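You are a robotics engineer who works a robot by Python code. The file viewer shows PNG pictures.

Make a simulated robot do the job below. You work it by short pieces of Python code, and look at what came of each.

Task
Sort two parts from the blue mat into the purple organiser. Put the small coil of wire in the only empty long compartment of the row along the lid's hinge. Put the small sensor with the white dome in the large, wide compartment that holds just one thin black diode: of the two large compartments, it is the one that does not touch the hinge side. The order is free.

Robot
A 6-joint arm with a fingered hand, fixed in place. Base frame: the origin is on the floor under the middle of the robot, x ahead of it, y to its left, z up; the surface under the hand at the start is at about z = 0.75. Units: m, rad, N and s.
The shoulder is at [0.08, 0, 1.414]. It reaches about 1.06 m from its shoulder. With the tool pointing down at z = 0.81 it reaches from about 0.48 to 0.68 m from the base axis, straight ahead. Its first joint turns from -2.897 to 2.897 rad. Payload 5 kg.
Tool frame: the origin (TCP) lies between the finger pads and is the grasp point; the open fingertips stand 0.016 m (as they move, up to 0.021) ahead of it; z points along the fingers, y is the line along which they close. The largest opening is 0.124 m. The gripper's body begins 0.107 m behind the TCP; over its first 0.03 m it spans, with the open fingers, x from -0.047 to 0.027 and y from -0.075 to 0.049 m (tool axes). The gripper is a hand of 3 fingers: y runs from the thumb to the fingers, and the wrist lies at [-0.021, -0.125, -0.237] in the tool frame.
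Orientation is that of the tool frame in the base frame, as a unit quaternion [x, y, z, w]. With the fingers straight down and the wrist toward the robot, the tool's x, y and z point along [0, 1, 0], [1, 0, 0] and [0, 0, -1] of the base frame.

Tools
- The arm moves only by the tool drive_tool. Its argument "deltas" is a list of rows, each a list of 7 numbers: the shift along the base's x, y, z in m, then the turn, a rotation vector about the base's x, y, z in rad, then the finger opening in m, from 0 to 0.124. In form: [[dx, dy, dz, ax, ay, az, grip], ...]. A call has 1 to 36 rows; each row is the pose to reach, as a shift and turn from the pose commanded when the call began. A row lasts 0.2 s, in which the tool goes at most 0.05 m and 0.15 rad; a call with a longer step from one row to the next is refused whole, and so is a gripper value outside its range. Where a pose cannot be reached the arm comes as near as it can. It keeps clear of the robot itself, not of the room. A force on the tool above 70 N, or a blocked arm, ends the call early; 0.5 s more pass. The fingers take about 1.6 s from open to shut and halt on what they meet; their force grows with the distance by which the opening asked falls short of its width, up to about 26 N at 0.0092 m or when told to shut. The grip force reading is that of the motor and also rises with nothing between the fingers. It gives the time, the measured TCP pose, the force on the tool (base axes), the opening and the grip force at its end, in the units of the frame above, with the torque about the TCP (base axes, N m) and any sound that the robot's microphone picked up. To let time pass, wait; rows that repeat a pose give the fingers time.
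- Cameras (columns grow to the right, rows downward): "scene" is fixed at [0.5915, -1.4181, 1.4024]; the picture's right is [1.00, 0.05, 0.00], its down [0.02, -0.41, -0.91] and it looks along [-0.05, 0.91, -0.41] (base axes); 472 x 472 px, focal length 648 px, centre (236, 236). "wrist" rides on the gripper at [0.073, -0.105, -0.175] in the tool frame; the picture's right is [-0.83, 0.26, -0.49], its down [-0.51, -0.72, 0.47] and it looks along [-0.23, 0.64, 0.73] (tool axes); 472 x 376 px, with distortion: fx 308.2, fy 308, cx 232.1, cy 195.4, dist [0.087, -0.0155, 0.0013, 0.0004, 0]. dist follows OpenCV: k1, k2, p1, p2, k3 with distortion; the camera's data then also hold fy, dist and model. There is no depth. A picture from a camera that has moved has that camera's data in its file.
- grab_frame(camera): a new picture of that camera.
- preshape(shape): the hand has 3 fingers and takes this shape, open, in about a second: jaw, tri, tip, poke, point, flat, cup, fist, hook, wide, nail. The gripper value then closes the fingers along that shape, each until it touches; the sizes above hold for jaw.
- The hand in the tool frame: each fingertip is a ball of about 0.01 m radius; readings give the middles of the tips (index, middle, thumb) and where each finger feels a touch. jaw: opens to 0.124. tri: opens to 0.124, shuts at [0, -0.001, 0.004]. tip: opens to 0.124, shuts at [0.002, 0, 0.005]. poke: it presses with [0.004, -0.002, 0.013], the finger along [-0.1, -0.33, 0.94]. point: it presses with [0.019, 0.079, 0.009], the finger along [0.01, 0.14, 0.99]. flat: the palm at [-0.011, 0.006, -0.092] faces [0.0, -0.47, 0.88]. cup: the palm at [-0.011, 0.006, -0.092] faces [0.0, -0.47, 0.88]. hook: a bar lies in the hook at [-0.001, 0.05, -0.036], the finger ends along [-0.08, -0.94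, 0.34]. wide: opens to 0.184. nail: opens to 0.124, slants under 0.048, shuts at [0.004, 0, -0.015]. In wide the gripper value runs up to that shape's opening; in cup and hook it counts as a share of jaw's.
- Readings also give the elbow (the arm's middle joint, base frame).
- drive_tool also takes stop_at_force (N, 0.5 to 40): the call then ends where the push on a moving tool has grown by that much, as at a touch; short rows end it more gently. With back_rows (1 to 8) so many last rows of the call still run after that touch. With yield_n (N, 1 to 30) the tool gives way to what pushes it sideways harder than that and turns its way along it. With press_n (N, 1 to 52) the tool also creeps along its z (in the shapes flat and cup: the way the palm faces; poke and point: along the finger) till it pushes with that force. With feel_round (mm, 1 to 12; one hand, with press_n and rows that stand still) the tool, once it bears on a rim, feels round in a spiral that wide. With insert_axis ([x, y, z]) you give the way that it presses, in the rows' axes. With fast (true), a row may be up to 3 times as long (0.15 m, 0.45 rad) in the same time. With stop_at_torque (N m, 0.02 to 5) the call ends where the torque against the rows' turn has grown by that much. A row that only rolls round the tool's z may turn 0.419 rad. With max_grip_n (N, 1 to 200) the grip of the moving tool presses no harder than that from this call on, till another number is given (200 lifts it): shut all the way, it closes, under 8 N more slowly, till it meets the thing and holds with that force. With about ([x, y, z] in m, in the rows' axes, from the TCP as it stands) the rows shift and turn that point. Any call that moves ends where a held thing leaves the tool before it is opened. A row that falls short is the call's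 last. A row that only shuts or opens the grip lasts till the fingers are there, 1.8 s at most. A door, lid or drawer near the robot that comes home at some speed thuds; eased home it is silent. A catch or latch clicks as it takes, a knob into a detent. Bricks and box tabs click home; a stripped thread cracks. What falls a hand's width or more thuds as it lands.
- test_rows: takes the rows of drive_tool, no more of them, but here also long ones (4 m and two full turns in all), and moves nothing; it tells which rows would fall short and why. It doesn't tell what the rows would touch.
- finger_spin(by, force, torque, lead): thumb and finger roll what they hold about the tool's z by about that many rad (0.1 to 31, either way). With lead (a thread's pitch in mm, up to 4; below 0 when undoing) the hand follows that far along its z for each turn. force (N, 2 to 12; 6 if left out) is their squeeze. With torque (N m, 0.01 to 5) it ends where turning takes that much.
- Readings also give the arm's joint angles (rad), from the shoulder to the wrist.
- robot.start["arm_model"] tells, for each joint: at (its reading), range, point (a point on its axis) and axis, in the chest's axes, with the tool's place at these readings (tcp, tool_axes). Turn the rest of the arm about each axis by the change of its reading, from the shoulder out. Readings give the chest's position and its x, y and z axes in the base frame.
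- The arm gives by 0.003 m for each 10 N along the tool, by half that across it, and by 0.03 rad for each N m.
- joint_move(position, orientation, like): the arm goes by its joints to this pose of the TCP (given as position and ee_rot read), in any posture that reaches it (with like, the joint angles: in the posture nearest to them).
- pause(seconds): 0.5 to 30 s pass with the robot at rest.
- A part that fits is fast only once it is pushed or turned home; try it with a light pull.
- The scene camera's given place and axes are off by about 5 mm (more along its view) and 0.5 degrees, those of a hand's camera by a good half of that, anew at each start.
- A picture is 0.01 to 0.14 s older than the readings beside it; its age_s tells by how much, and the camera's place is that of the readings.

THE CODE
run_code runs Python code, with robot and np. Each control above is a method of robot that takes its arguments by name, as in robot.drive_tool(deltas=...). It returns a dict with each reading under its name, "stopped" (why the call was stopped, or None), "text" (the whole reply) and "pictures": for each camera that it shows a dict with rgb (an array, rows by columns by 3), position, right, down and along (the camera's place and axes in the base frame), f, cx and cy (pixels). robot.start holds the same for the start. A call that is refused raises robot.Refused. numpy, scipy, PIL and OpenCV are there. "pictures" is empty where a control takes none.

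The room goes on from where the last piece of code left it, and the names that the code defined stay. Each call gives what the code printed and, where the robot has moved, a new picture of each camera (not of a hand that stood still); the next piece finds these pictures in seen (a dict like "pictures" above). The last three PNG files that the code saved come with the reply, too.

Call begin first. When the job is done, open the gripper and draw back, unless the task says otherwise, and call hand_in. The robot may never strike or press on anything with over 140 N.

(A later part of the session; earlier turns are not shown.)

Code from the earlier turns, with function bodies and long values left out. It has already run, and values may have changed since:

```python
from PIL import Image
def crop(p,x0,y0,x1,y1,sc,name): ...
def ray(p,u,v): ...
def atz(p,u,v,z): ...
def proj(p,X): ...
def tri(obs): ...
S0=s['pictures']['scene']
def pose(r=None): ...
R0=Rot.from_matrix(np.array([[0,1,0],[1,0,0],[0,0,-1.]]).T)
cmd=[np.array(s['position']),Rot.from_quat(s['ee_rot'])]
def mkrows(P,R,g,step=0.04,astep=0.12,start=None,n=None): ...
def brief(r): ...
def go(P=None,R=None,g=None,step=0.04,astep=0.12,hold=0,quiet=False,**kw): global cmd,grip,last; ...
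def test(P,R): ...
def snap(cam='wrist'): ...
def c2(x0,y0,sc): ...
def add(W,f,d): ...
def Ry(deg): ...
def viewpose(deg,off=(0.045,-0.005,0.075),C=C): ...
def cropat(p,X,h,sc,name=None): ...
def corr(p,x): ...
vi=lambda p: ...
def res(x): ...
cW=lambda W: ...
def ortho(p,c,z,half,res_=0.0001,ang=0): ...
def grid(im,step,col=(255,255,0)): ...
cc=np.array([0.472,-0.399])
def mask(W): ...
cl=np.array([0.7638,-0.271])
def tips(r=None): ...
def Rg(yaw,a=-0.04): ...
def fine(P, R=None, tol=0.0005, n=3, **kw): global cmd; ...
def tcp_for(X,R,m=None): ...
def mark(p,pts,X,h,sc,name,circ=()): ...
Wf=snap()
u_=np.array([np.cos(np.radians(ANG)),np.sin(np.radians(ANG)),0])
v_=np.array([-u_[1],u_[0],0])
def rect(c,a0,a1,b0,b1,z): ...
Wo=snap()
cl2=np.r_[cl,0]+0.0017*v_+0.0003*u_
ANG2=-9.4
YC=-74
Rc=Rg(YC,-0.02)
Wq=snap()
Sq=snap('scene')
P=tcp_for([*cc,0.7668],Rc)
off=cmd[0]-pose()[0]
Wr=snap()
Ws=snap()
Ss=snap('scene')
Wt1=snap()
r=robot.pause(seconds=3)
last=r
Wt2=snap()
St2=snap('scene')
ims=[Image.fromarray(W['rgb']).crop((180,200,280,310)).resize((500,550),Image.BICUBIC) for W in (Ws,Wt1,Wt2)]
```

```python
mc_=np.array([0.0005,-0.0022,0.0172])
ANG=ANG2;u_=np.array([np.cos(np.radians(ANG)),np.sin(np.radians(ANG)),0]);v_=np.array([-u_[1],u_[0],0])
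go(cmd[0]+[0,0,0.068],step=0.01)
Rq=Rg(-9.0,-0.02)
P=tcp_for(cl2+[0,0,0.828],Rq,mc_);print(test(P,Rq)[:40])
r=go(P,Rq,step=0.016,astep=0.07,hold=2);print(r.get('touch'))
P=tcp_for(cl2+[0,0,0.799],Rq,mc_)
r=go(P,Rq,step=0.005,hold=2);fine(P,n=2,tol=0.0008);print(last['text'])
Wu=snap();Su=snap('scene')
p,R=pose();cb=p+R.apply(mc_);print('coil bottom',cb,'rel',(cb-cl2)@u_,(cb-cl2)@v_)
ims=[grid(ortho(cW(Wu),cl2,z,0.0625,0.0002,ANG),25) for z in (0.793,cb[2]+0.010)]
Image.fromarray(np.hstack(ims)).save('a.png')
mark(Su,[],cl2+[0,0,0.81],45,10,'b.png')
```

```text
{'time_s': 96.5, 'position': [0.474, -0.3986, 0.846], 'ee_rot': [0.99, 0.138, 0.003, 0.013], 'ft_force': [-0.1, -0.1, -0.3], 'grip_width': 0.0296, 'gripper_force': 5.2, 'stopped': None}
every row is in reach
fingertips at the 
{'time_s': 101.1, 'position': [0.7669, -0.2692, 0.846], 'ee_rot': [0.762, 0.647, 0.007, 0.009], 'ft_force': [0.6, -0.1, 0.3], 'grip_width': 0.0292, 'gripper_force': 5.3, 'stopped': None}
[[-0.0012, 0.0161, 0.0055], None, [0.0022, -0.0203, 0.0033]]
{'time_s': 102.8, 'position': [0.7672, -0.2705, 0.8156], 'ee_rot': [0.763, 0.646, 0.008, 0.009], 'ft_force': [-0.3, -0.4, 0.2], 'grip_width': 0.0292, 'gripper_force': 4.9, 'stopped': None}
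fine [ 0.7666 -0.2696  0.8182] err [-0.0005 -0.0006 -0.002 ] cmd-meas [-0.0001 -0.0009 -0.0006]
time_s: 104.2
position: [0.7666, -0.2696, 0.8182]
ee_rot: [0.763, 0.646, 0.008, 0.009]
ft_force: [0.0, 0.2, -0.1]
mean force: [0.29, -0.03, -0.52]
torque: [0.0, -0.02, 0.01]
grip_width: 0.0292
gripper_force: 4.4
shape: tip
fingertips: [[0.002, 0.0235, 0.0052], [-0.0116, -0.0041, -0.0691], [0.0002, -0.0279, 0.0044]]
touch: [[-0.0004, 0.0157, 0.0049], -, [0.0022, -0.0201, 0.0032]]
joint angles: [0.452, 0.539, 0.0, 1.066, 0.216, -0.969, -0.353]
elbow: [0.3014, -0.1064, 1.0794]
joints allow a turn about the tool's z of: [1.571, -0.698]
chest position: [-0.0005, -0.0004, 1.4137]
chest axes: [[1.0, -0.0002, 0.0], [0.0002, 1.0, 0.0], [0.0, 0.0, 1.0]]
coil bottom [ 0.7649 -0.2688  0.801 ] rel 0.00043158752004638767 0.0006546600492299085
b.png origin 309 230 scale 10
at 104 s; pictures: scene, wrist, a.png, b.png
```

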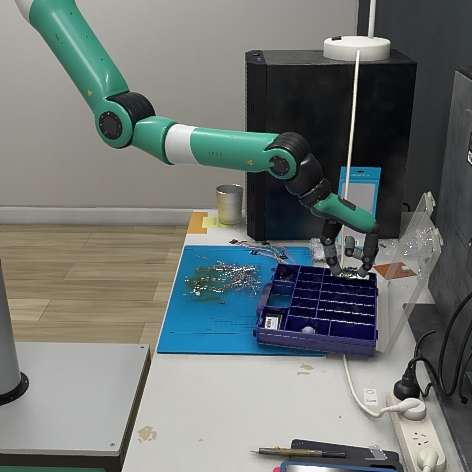

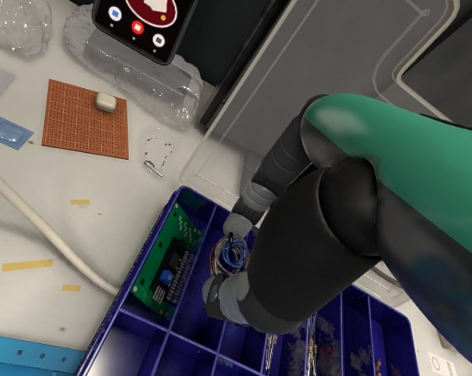

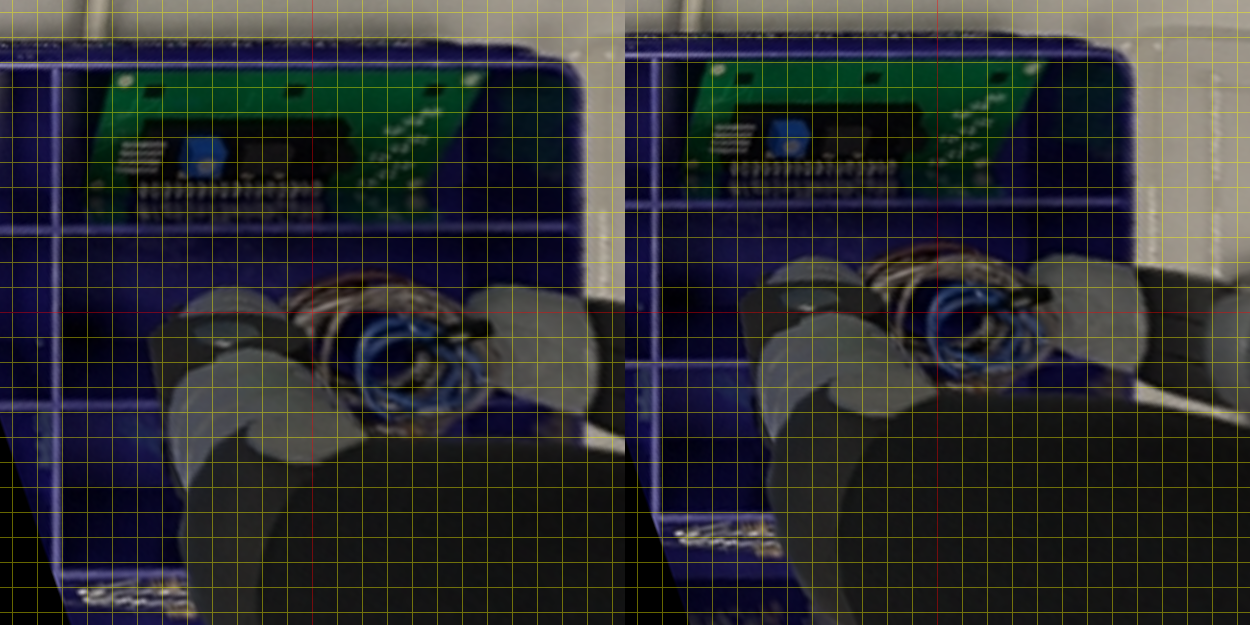

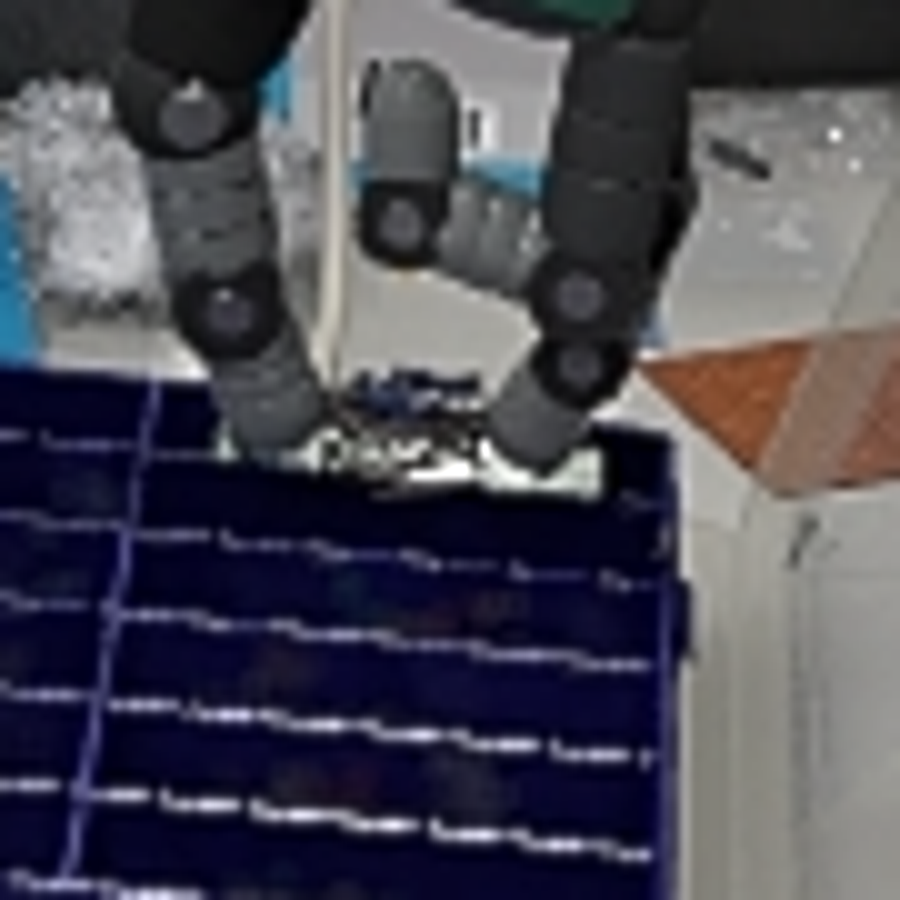

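```python
cl3=cl2-0.0007*v_+0.0003*u_
def rel():
    p,R=pose();cb=p+R.apply(mc_);print('coil bottom z %.4f  u %.4f v %.4f'%(cb[2],(cb-cl3)@u_,(cb-cl3)@v_));return cb
cb=rel();d=cl3-cb;d[2]=-0.003
go(cmd[0]+d,hold=2,stop_at_force=3);cb=rel()
d=cl3-cb;d[2]=-0.016
r=go(cmd[0]+d,step=0.0015,stop_at_force=2.5);cb=rel();print(r.get('touch'))
Wv=snap();Sv=snap('scene')
Image.fromarray(grid(ortho(cW(Wv),cl3,0.793,0.0625,0.00015,ANG),33.33)).save('a.png')
mark(Sv,[],cl2+[0,0,0.80],45,10,'b.png')
```

```text
coil bottom z 0.8010  u 0.0001 v 0.0014
{'time_s': 105.0, 'position': [0.7665, -0.2709, 0.8149], 'ee_rot': [0.763, 0.646, 0.008, 0.009], 'ft_force': [0.2, -0.4, -1.1], 'grip_width': 0.0292, 'gripper_force': 5.1, 'stopped': None}
coil bottom z 0.7977  u 0.0002 v 0.0001
{'time_s': 107.5, 'position': [0.7661, -0.2729, 0.7987], 'ee_rot': [0.763, 0.646, 0.008, 0.009], 'ft_force': [-1.2, -0.1, 0.7], 'grip_width': 0.0292, 'gripper_force': 5.4, 'stopped': None}
coil bottom z 0.7815  u 0.0002 v -0.0020
[[-0.0009, 0.0162, 0.0054], None, [0.0026, -0.0205, 0.0031]]
b.png origin 308 235 scale 10
at 108 s; pictures: scene, wrist, a.png, b.png
```

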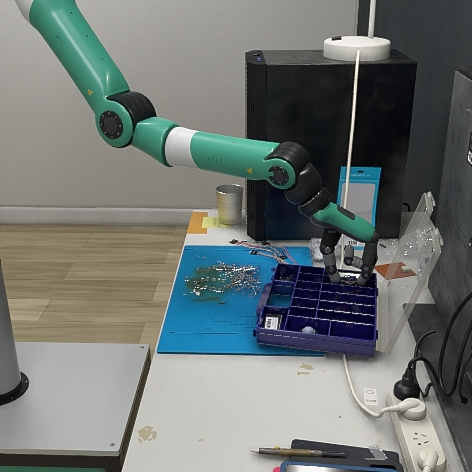

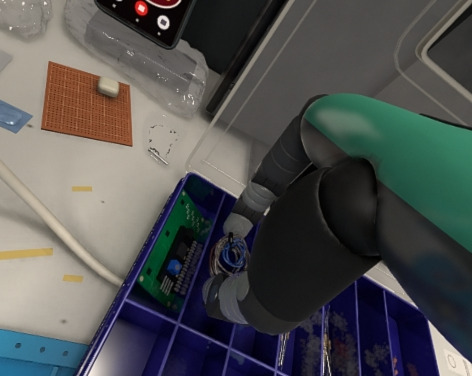

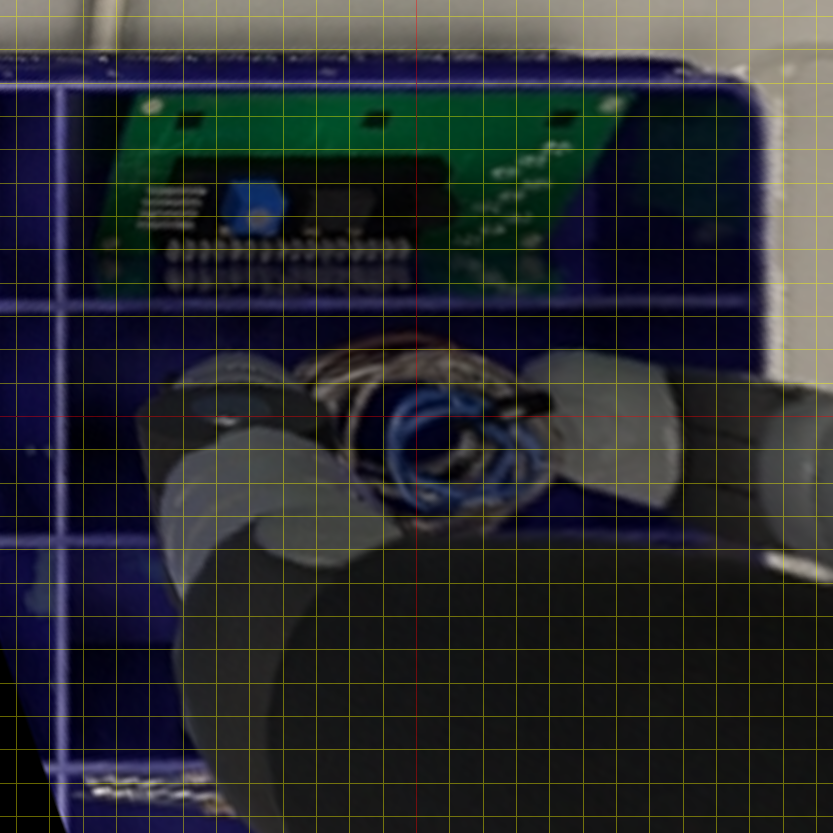

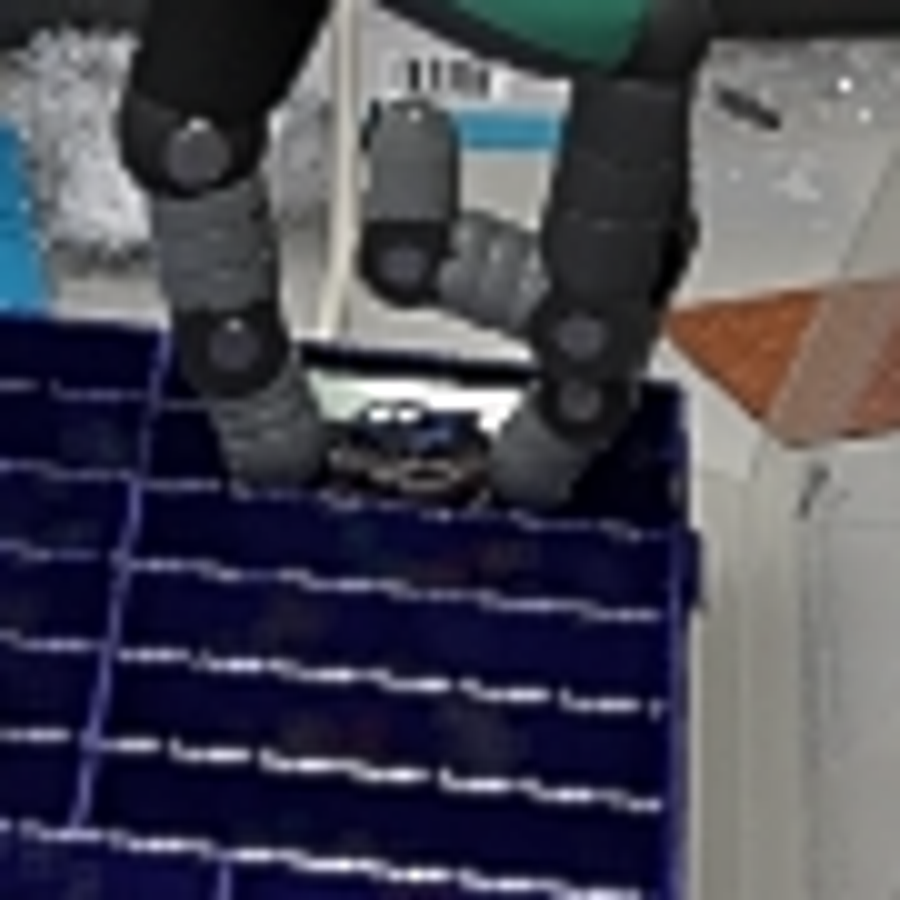

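```python
r=go(cmd[0]+0.0012*v_+[0,0,-0.006],step=0.0015,stop_at_force=2.5);cb=rel()
if not r['stopped']:
    r=go(cmd[0]+[0,0,0.7605-cb[2]],step=0.001,stop_at_force=2.2);cb=rel()
print(r.get('touch'))
Ww=snap();Sw=snap('scene')
Image.fromarray(grid(ortho(cW(Ww),cl3,0.793,0.0625,0.00015,ANG),33.33)).save('a.png')
mark(Sw,[],cl2+[0,0,0.80],45,10,'b.png')
```

```text
{'time_s': 108.9, 'position': [0.7663, -0.2699, 0.7916], 'ee_rot': [0.763, 0.646, 0.008, 0.009], 'ft_force': [-0.6, -0.5, -1.0], 'grip_width': 0.0292, 'gripper_force': 5.0, 'stopped': None}
coil bottom z 0.7744  u -0.0001 v 0.0010
{'time_s': 112.0, 'position': [0.7656, -0.2709, 0.7801], 'ee_rot': [0.763, 0.646, 0.008, 0.009], 'ft_force': [-0.5, -0.1, -0.1], 'grip_width': 0.0295, 'gripper_force': 5.3, 'stopped': None}
coil bottom z 0.7629  u -0.0006 v -0.0001
[[-0.0002, 0.0165, 0.0053], None, [0.0017, -0.0206, 0.002]]
b.png origin 308 235 scale 10
at 112 s; pictures: scene, wrist, a.png, b.png
```

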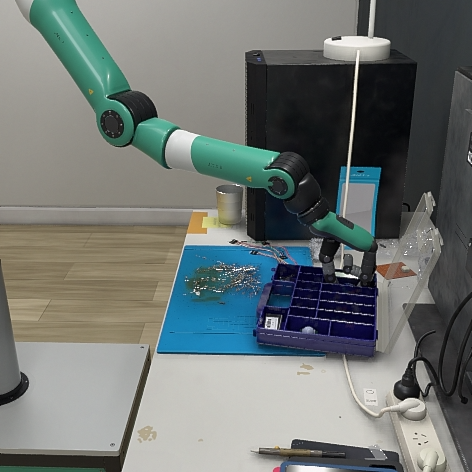

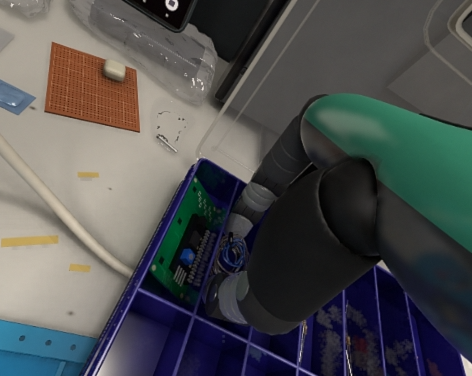

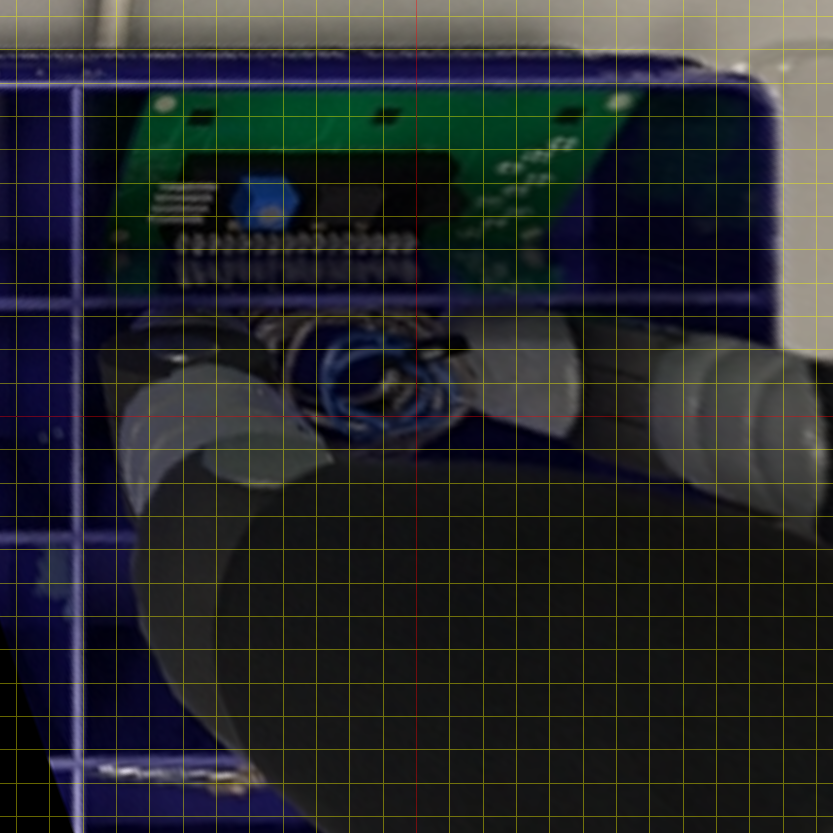

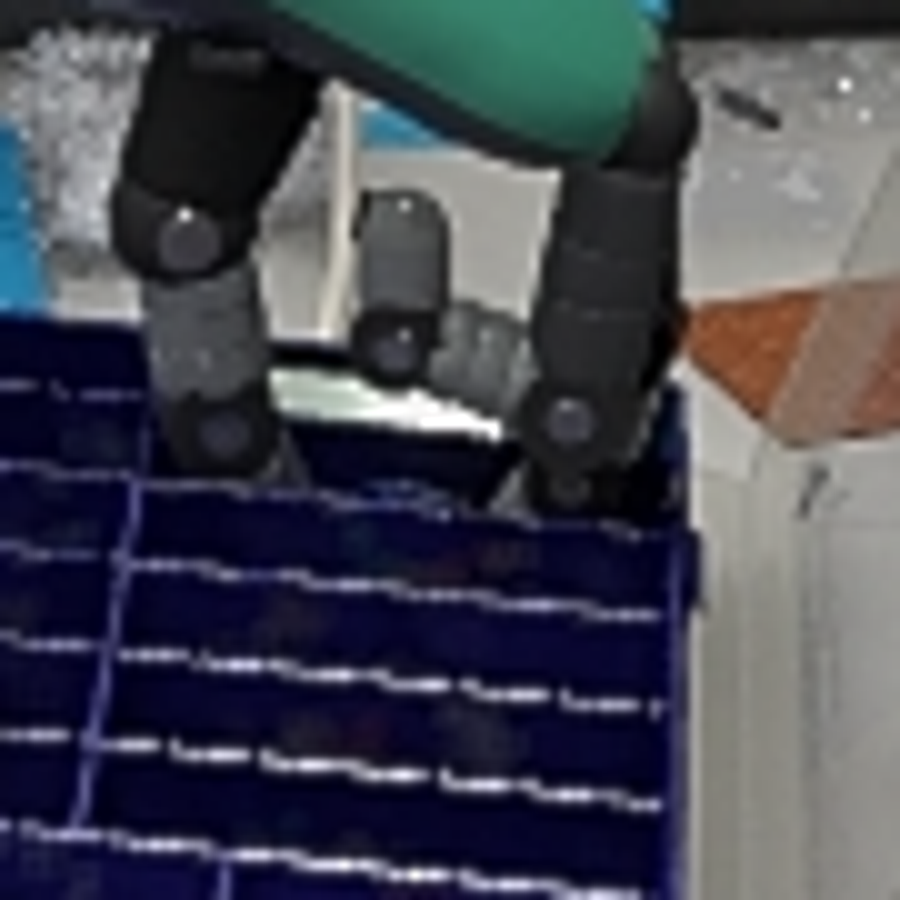

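```python
r=go(cmd[0]+[0,0,-0.002],step=0.0005,hold=2,stop_at_force=2.0);cb=rel();print(r['text'])
r=go(g=0.038,hold=2);print(r['text'])
Wx=snap()
crop(Wx,170,180,300,330,6,'a.png')
```

```text
RESYNC time_s: 112.9
position: [0.7658, -0.2706, 0.7784]
ee_rot: [0.763, 0.646, 0.008, 0.009]
ft_force: [-0.5, -0.5, 0.6]
torque: [0.0, 0.04, 0.0]
grip_width: 0.0295
gripper_force: 5.4
shape: tip
fingertips: [[0.002, 0.0235, 0.0052], [-0.0116, -0.0041, -0.0691], [0.001, -0.0276, 0.0051]]
touch: [[-0.0003, 0.0162, 0.0051], -, [0.0028, -0.0212, 0.0046]]
joint angles: [0.454, 0.557, 0.0, 0.934, 0.237, -0.855, -0.387]
elbow: [0.3068, -0.1139, 1.0806]
joints allow a turn about the tool's z of: [1.396, -0.524]
chest position: [-0.0005, -0.0003, 1.4137]
chest axes: [[1.0, -0.0002, 0.0], [0.0002, 1.0, 0.0], [0.0, 0.0, 1.0]]
stopped in row 2: the force on the tool changed by as much as was asked; the commanded pose now lies on the row's line, as far along as the tool got
coil bottom z 0.7612  u -0.0005 v 0.0002
time_s: 112.9
position: [0.7658, -0.2706, 0.7784]
ee_rot: [0.763, 0.646, 0.008, 0.009]
ft_force: [-0.5, -0.5, 0.6]
torque: [0.0, 0.04, 0.0]
grip_width: 0.0295
gripper_force: 5.4
shape: tip
fingertips: [[0.002, 0.0235, 0.0052], [-0.0116, -0.0041, -0.0691], [0.001, -0.0276, 0.0051]]
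touch: [[-0.0003, 0.0162, 0.0051], -, [0.0028, -0.0212, 0.0046]]
joint angles: [0.454, 0.557, 0.0, 0.934, 0.237, -0.855, -0.387]
elbow: [0.3068, -0.1139, 1.0806]
joints allow a turn about the tool's z of: [1.396, -0.524]
chest position: [-0.0005, -0.0003, 1.4137]
chest axes: [[1.0, -0.0002, 0.0], [0.0002, 1.0, 0.0], [0.0, 0.0, 1.0]]
stopped in row 2: the force on the tool changed by as much as was asked; the commanded pose now lies on the row's line, as far along as the tool got
{'time_s': 115.0, 'position': [0.7662, -0.2707, 0.7788], 'ee_rot': [0.762, 0.647, 0.008, 0.008], 'ft_force': [1.6, -1.6, 0.9], 'grip_width': 0.0355, 'gripper_force': 0.0, 'stopped': None}
time_s: 115.0
position: [0.7662, -0.2707, 0.7788]
ee_rot: [0.762, 0.647, 0.008, 0.008]
ft_force: [1.6, -1.6, 0.9]
mean force: [0.76, -0.15, 0.87]
torque: [0.06, 0.07, -0.03]
grip_width: 0.0355
gripper_force: 0.0
shape: tip
fingertips: [[0.0018, 0.0268, 0.0065], [-0.0116, -0.0041, -0.0691], [0.0008, -0.033, 0.0043]]
touch: [-, -, [0.0009, -0.0527, -0.0132]]
joint angles: [0.454, 0.559, 0.0, 0.932, 0.237, -0.857, -0.387]
elbow: [0.3098, -0.1133, 1.0816]
joints allow a turn about the tool's z of: [1.396, -0.524]
chest position: [-0.0005, -0.0003, 1.4137]
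chest axes: [[1.0, -0.0002, 0.0], [0.0002, 1.0, 0.0], [0.0, 0.0, 1.0]]
at 115 s; pictures: scene, wrist, a.png
```

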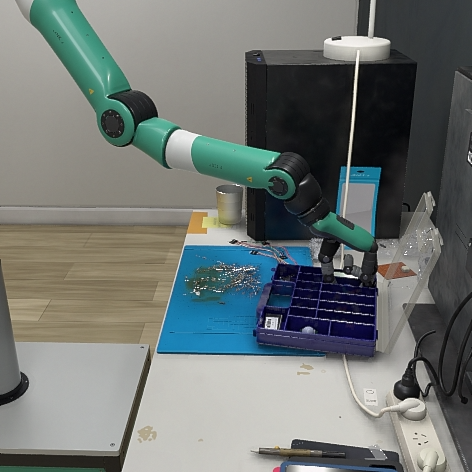

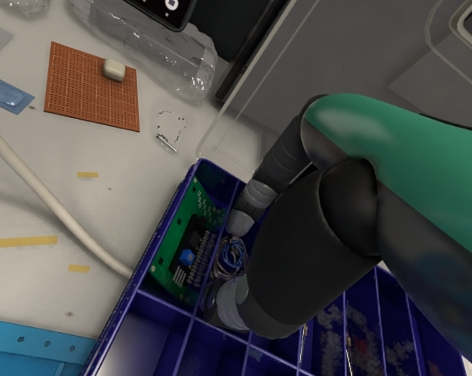

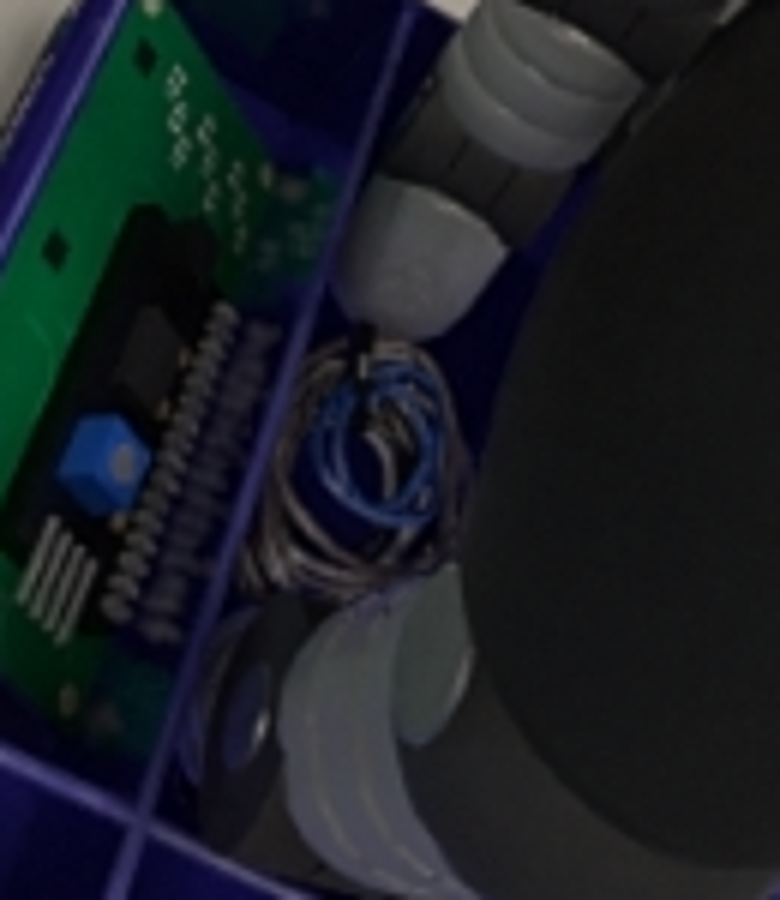

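```python
r=go(cmd[0]+0.0005*u_+[0,0,0.035],step=0.004,stop_at_force=5);print(r.get('touch'))
if not r['stopped']:
    r=go(cmd[0]+[0,0,0.06],step=0.015)
    r=go([0.72,-0.345,0.89],R0,step=0.025,g=0.11,hold=3);Wy=snap()
    crop(Wy,0,120,256,376,4,'a.png')
    ims=[grid(ortho(cW(W),cl3,0.793,0.0625,0.0002,ANG),25) for W in (Wo,Wy)]
    Image.fromarray(np.hstack(ims)).save('b.png')
```

```text
{'time_s': 117.2, 'position': [0.7665, -0.2705, 0.8137], 'ee_rot': [0.763, 0.646, 0.008, 0.009], 'ft_force': [-0.3, 0.4, 0.4], 'grip_width': 0.0355, 'gripper_force': 0.1, 'stopped': None}
None
{'time_s': 118.4, 'position': [0.7661, -0.269, 0.8749], 'ee_rot': [0.762, 0.647, 0.009, 0.011], 'ft_force': [-0.1, 0.6, 0.1], 'grip_width': 0.0355, 'gripper_force': 0.1, 'stopped': None}
{'time_s': 119.8, 'position': [0.7205, -0.3448, 0.89], 'ee_rot': [0.704, 0.71, -0.001, 0.0], 'ft_force': [-0.6, -0.8, 0.1], 'grip_width': 0.1097, 'gripper_force': 0.1, 'stopped': None}
at 120 s; pictures: scene, wrist, a.png, b.png
```

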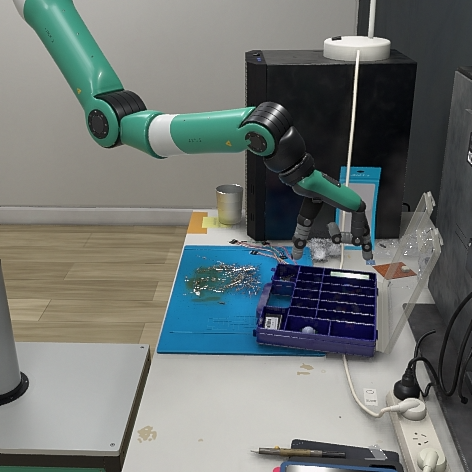

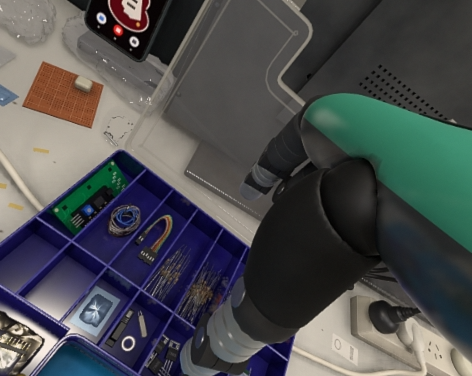

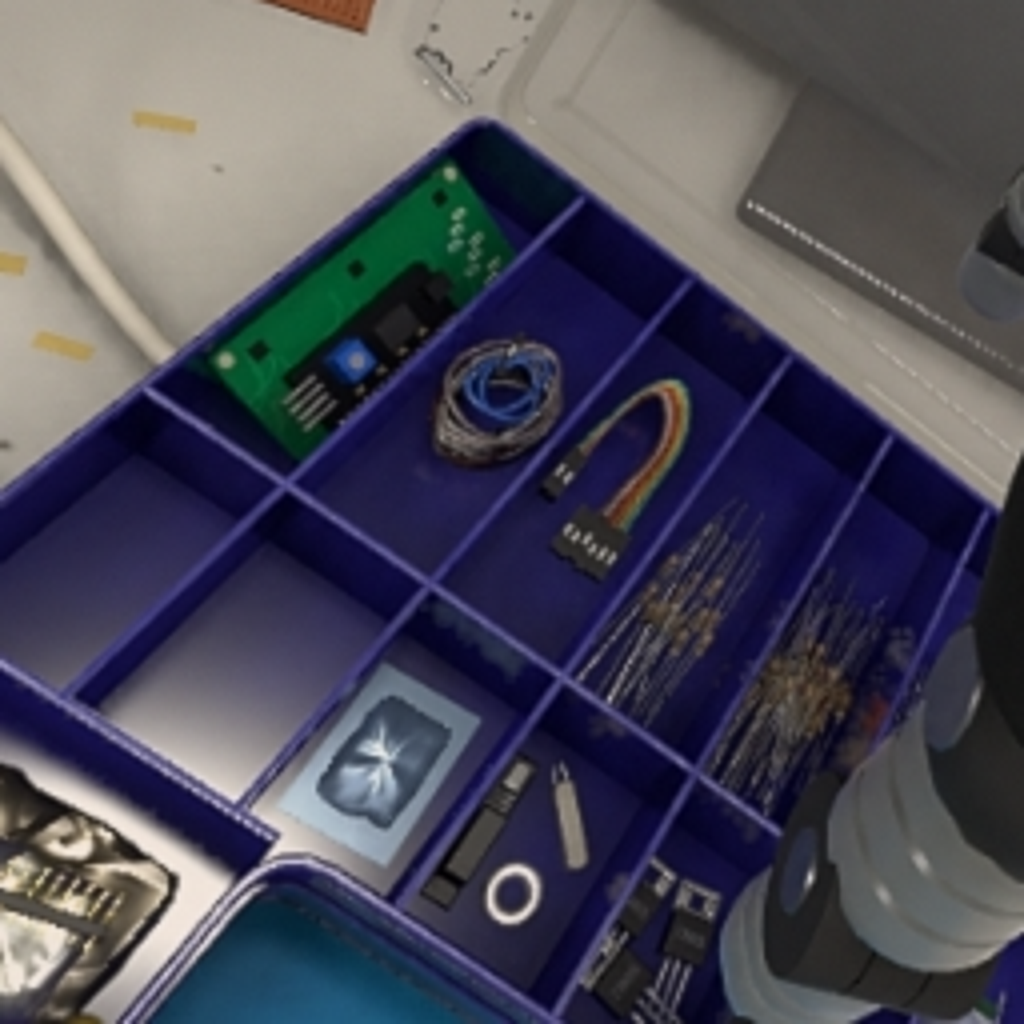

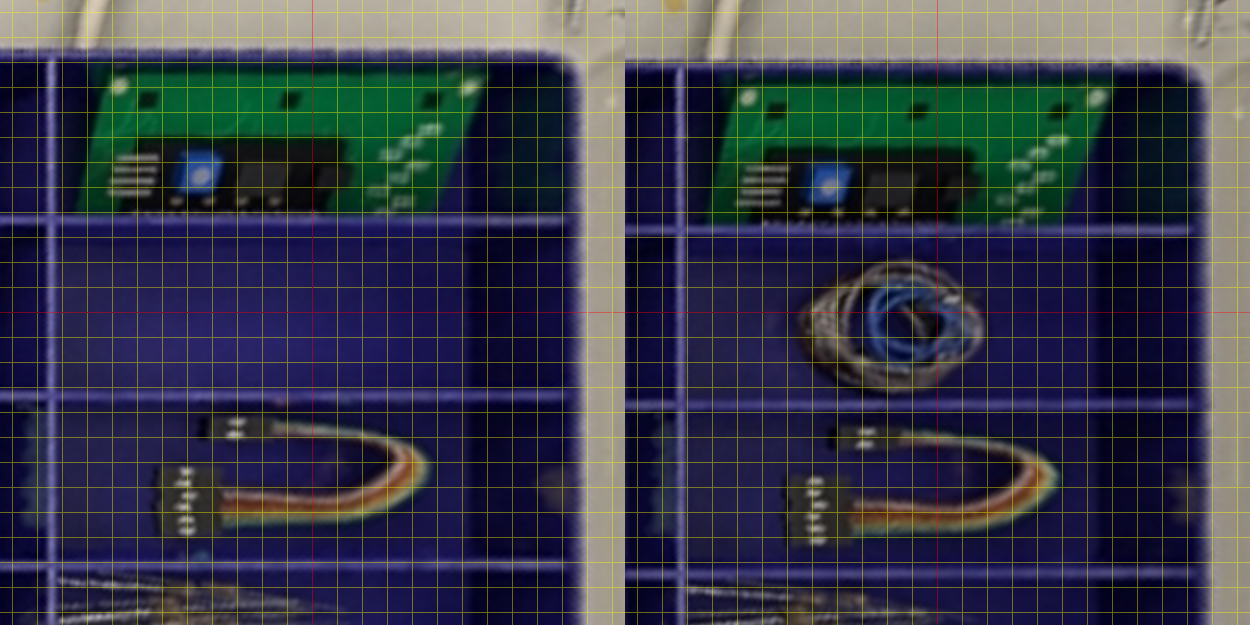

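```python
r=go([0.66,-0.42,0.95],R0,step=0.03,g=0.124,hold=3);Wz=snap()
crop(Wz,0,80,280,376,3.5,'a.png')
r=go([0.46,-0.56,1.01],R0,step=0.035,hold=2)
r=robot.pause(seconds=2);last=r
Sz=snap('scene')
D=(np.abs(S0['rgb'].astype(int)-Sz['rgb']).clip(0,85)*3).astype(np.uint8)
Image.fromarray(np.hstack([S0['rgb'],Sz['rgb'],D])).save('b.png')
```

```text
{'time_s': 121.6, 'position': [0.6596, -0.42, 0.9485], 'ee_rot': [0.706, 0.709, -0.002, 0.0], 'ft_force': [0.0, 0.5, 0.4], 'grip_width': 0.1115, 'gripper_force': 0.1, 'stopped': None}
{'time_s': 124.8, 'position': [0.4595, -0.5609, 1.0101], 'ee_rot': [0.706, 0.709, -0.001, 0.0], 'ft_force': [0.8, 0.3, 0.6], 'grip_width': 0.1115, 'gripper_force': 0.1, 'stopped': None}
at 128 s; pictures: scene, wrist, a.png, b.png
```

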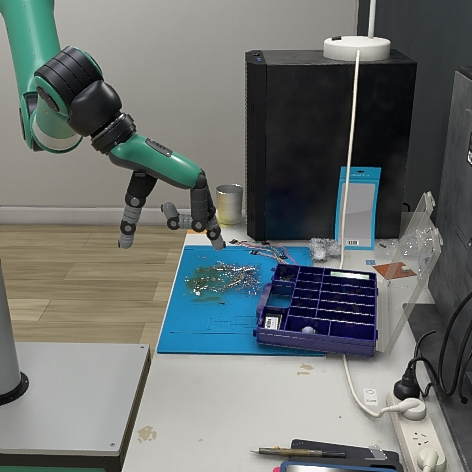

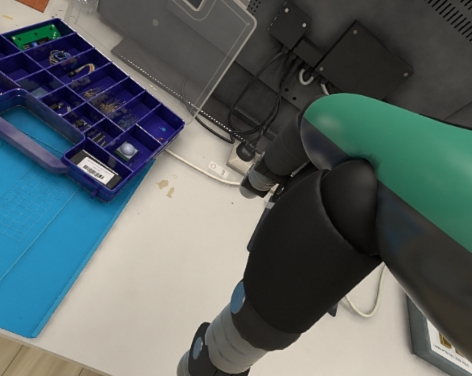

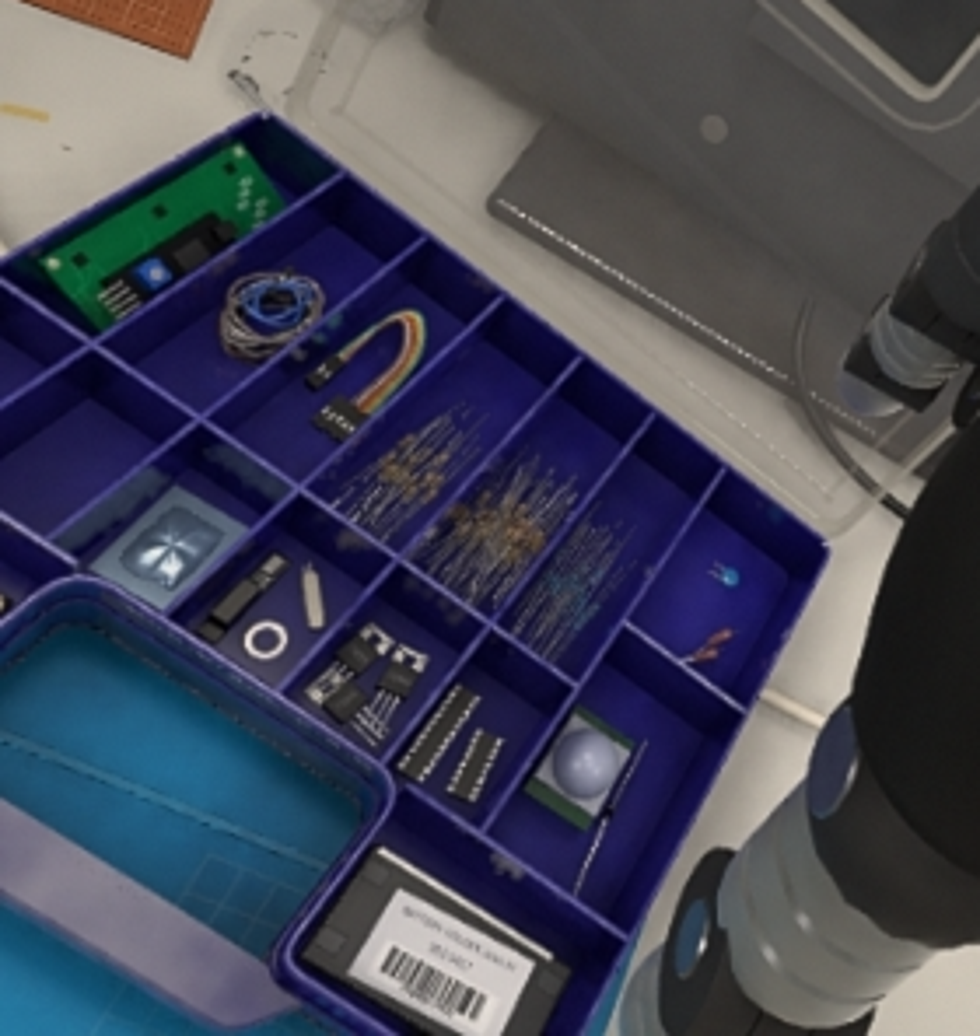

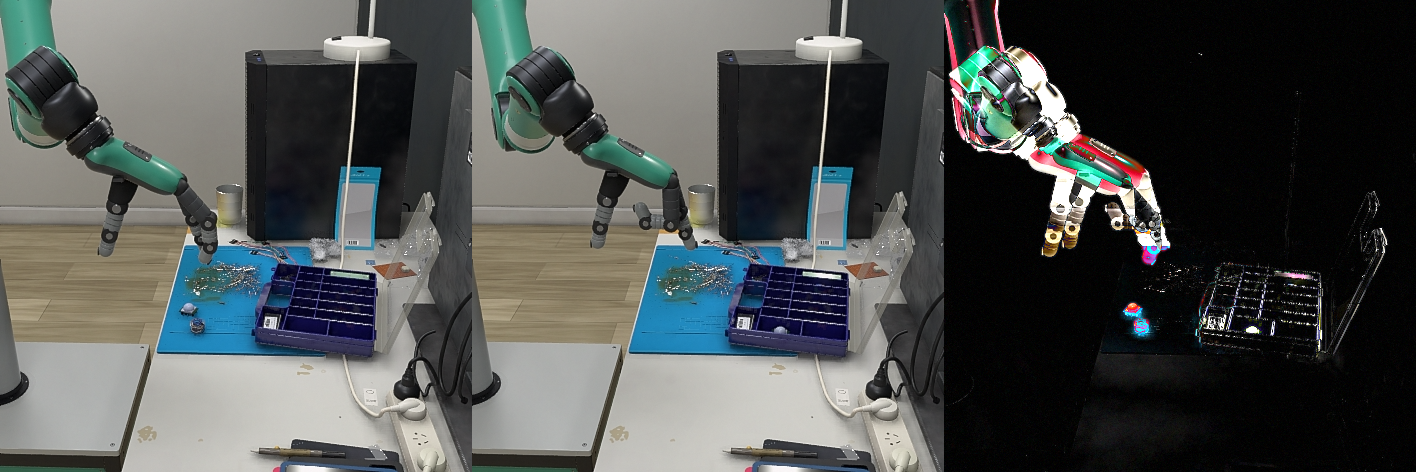

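Request:
hand_in()

```text
Handed in.
```

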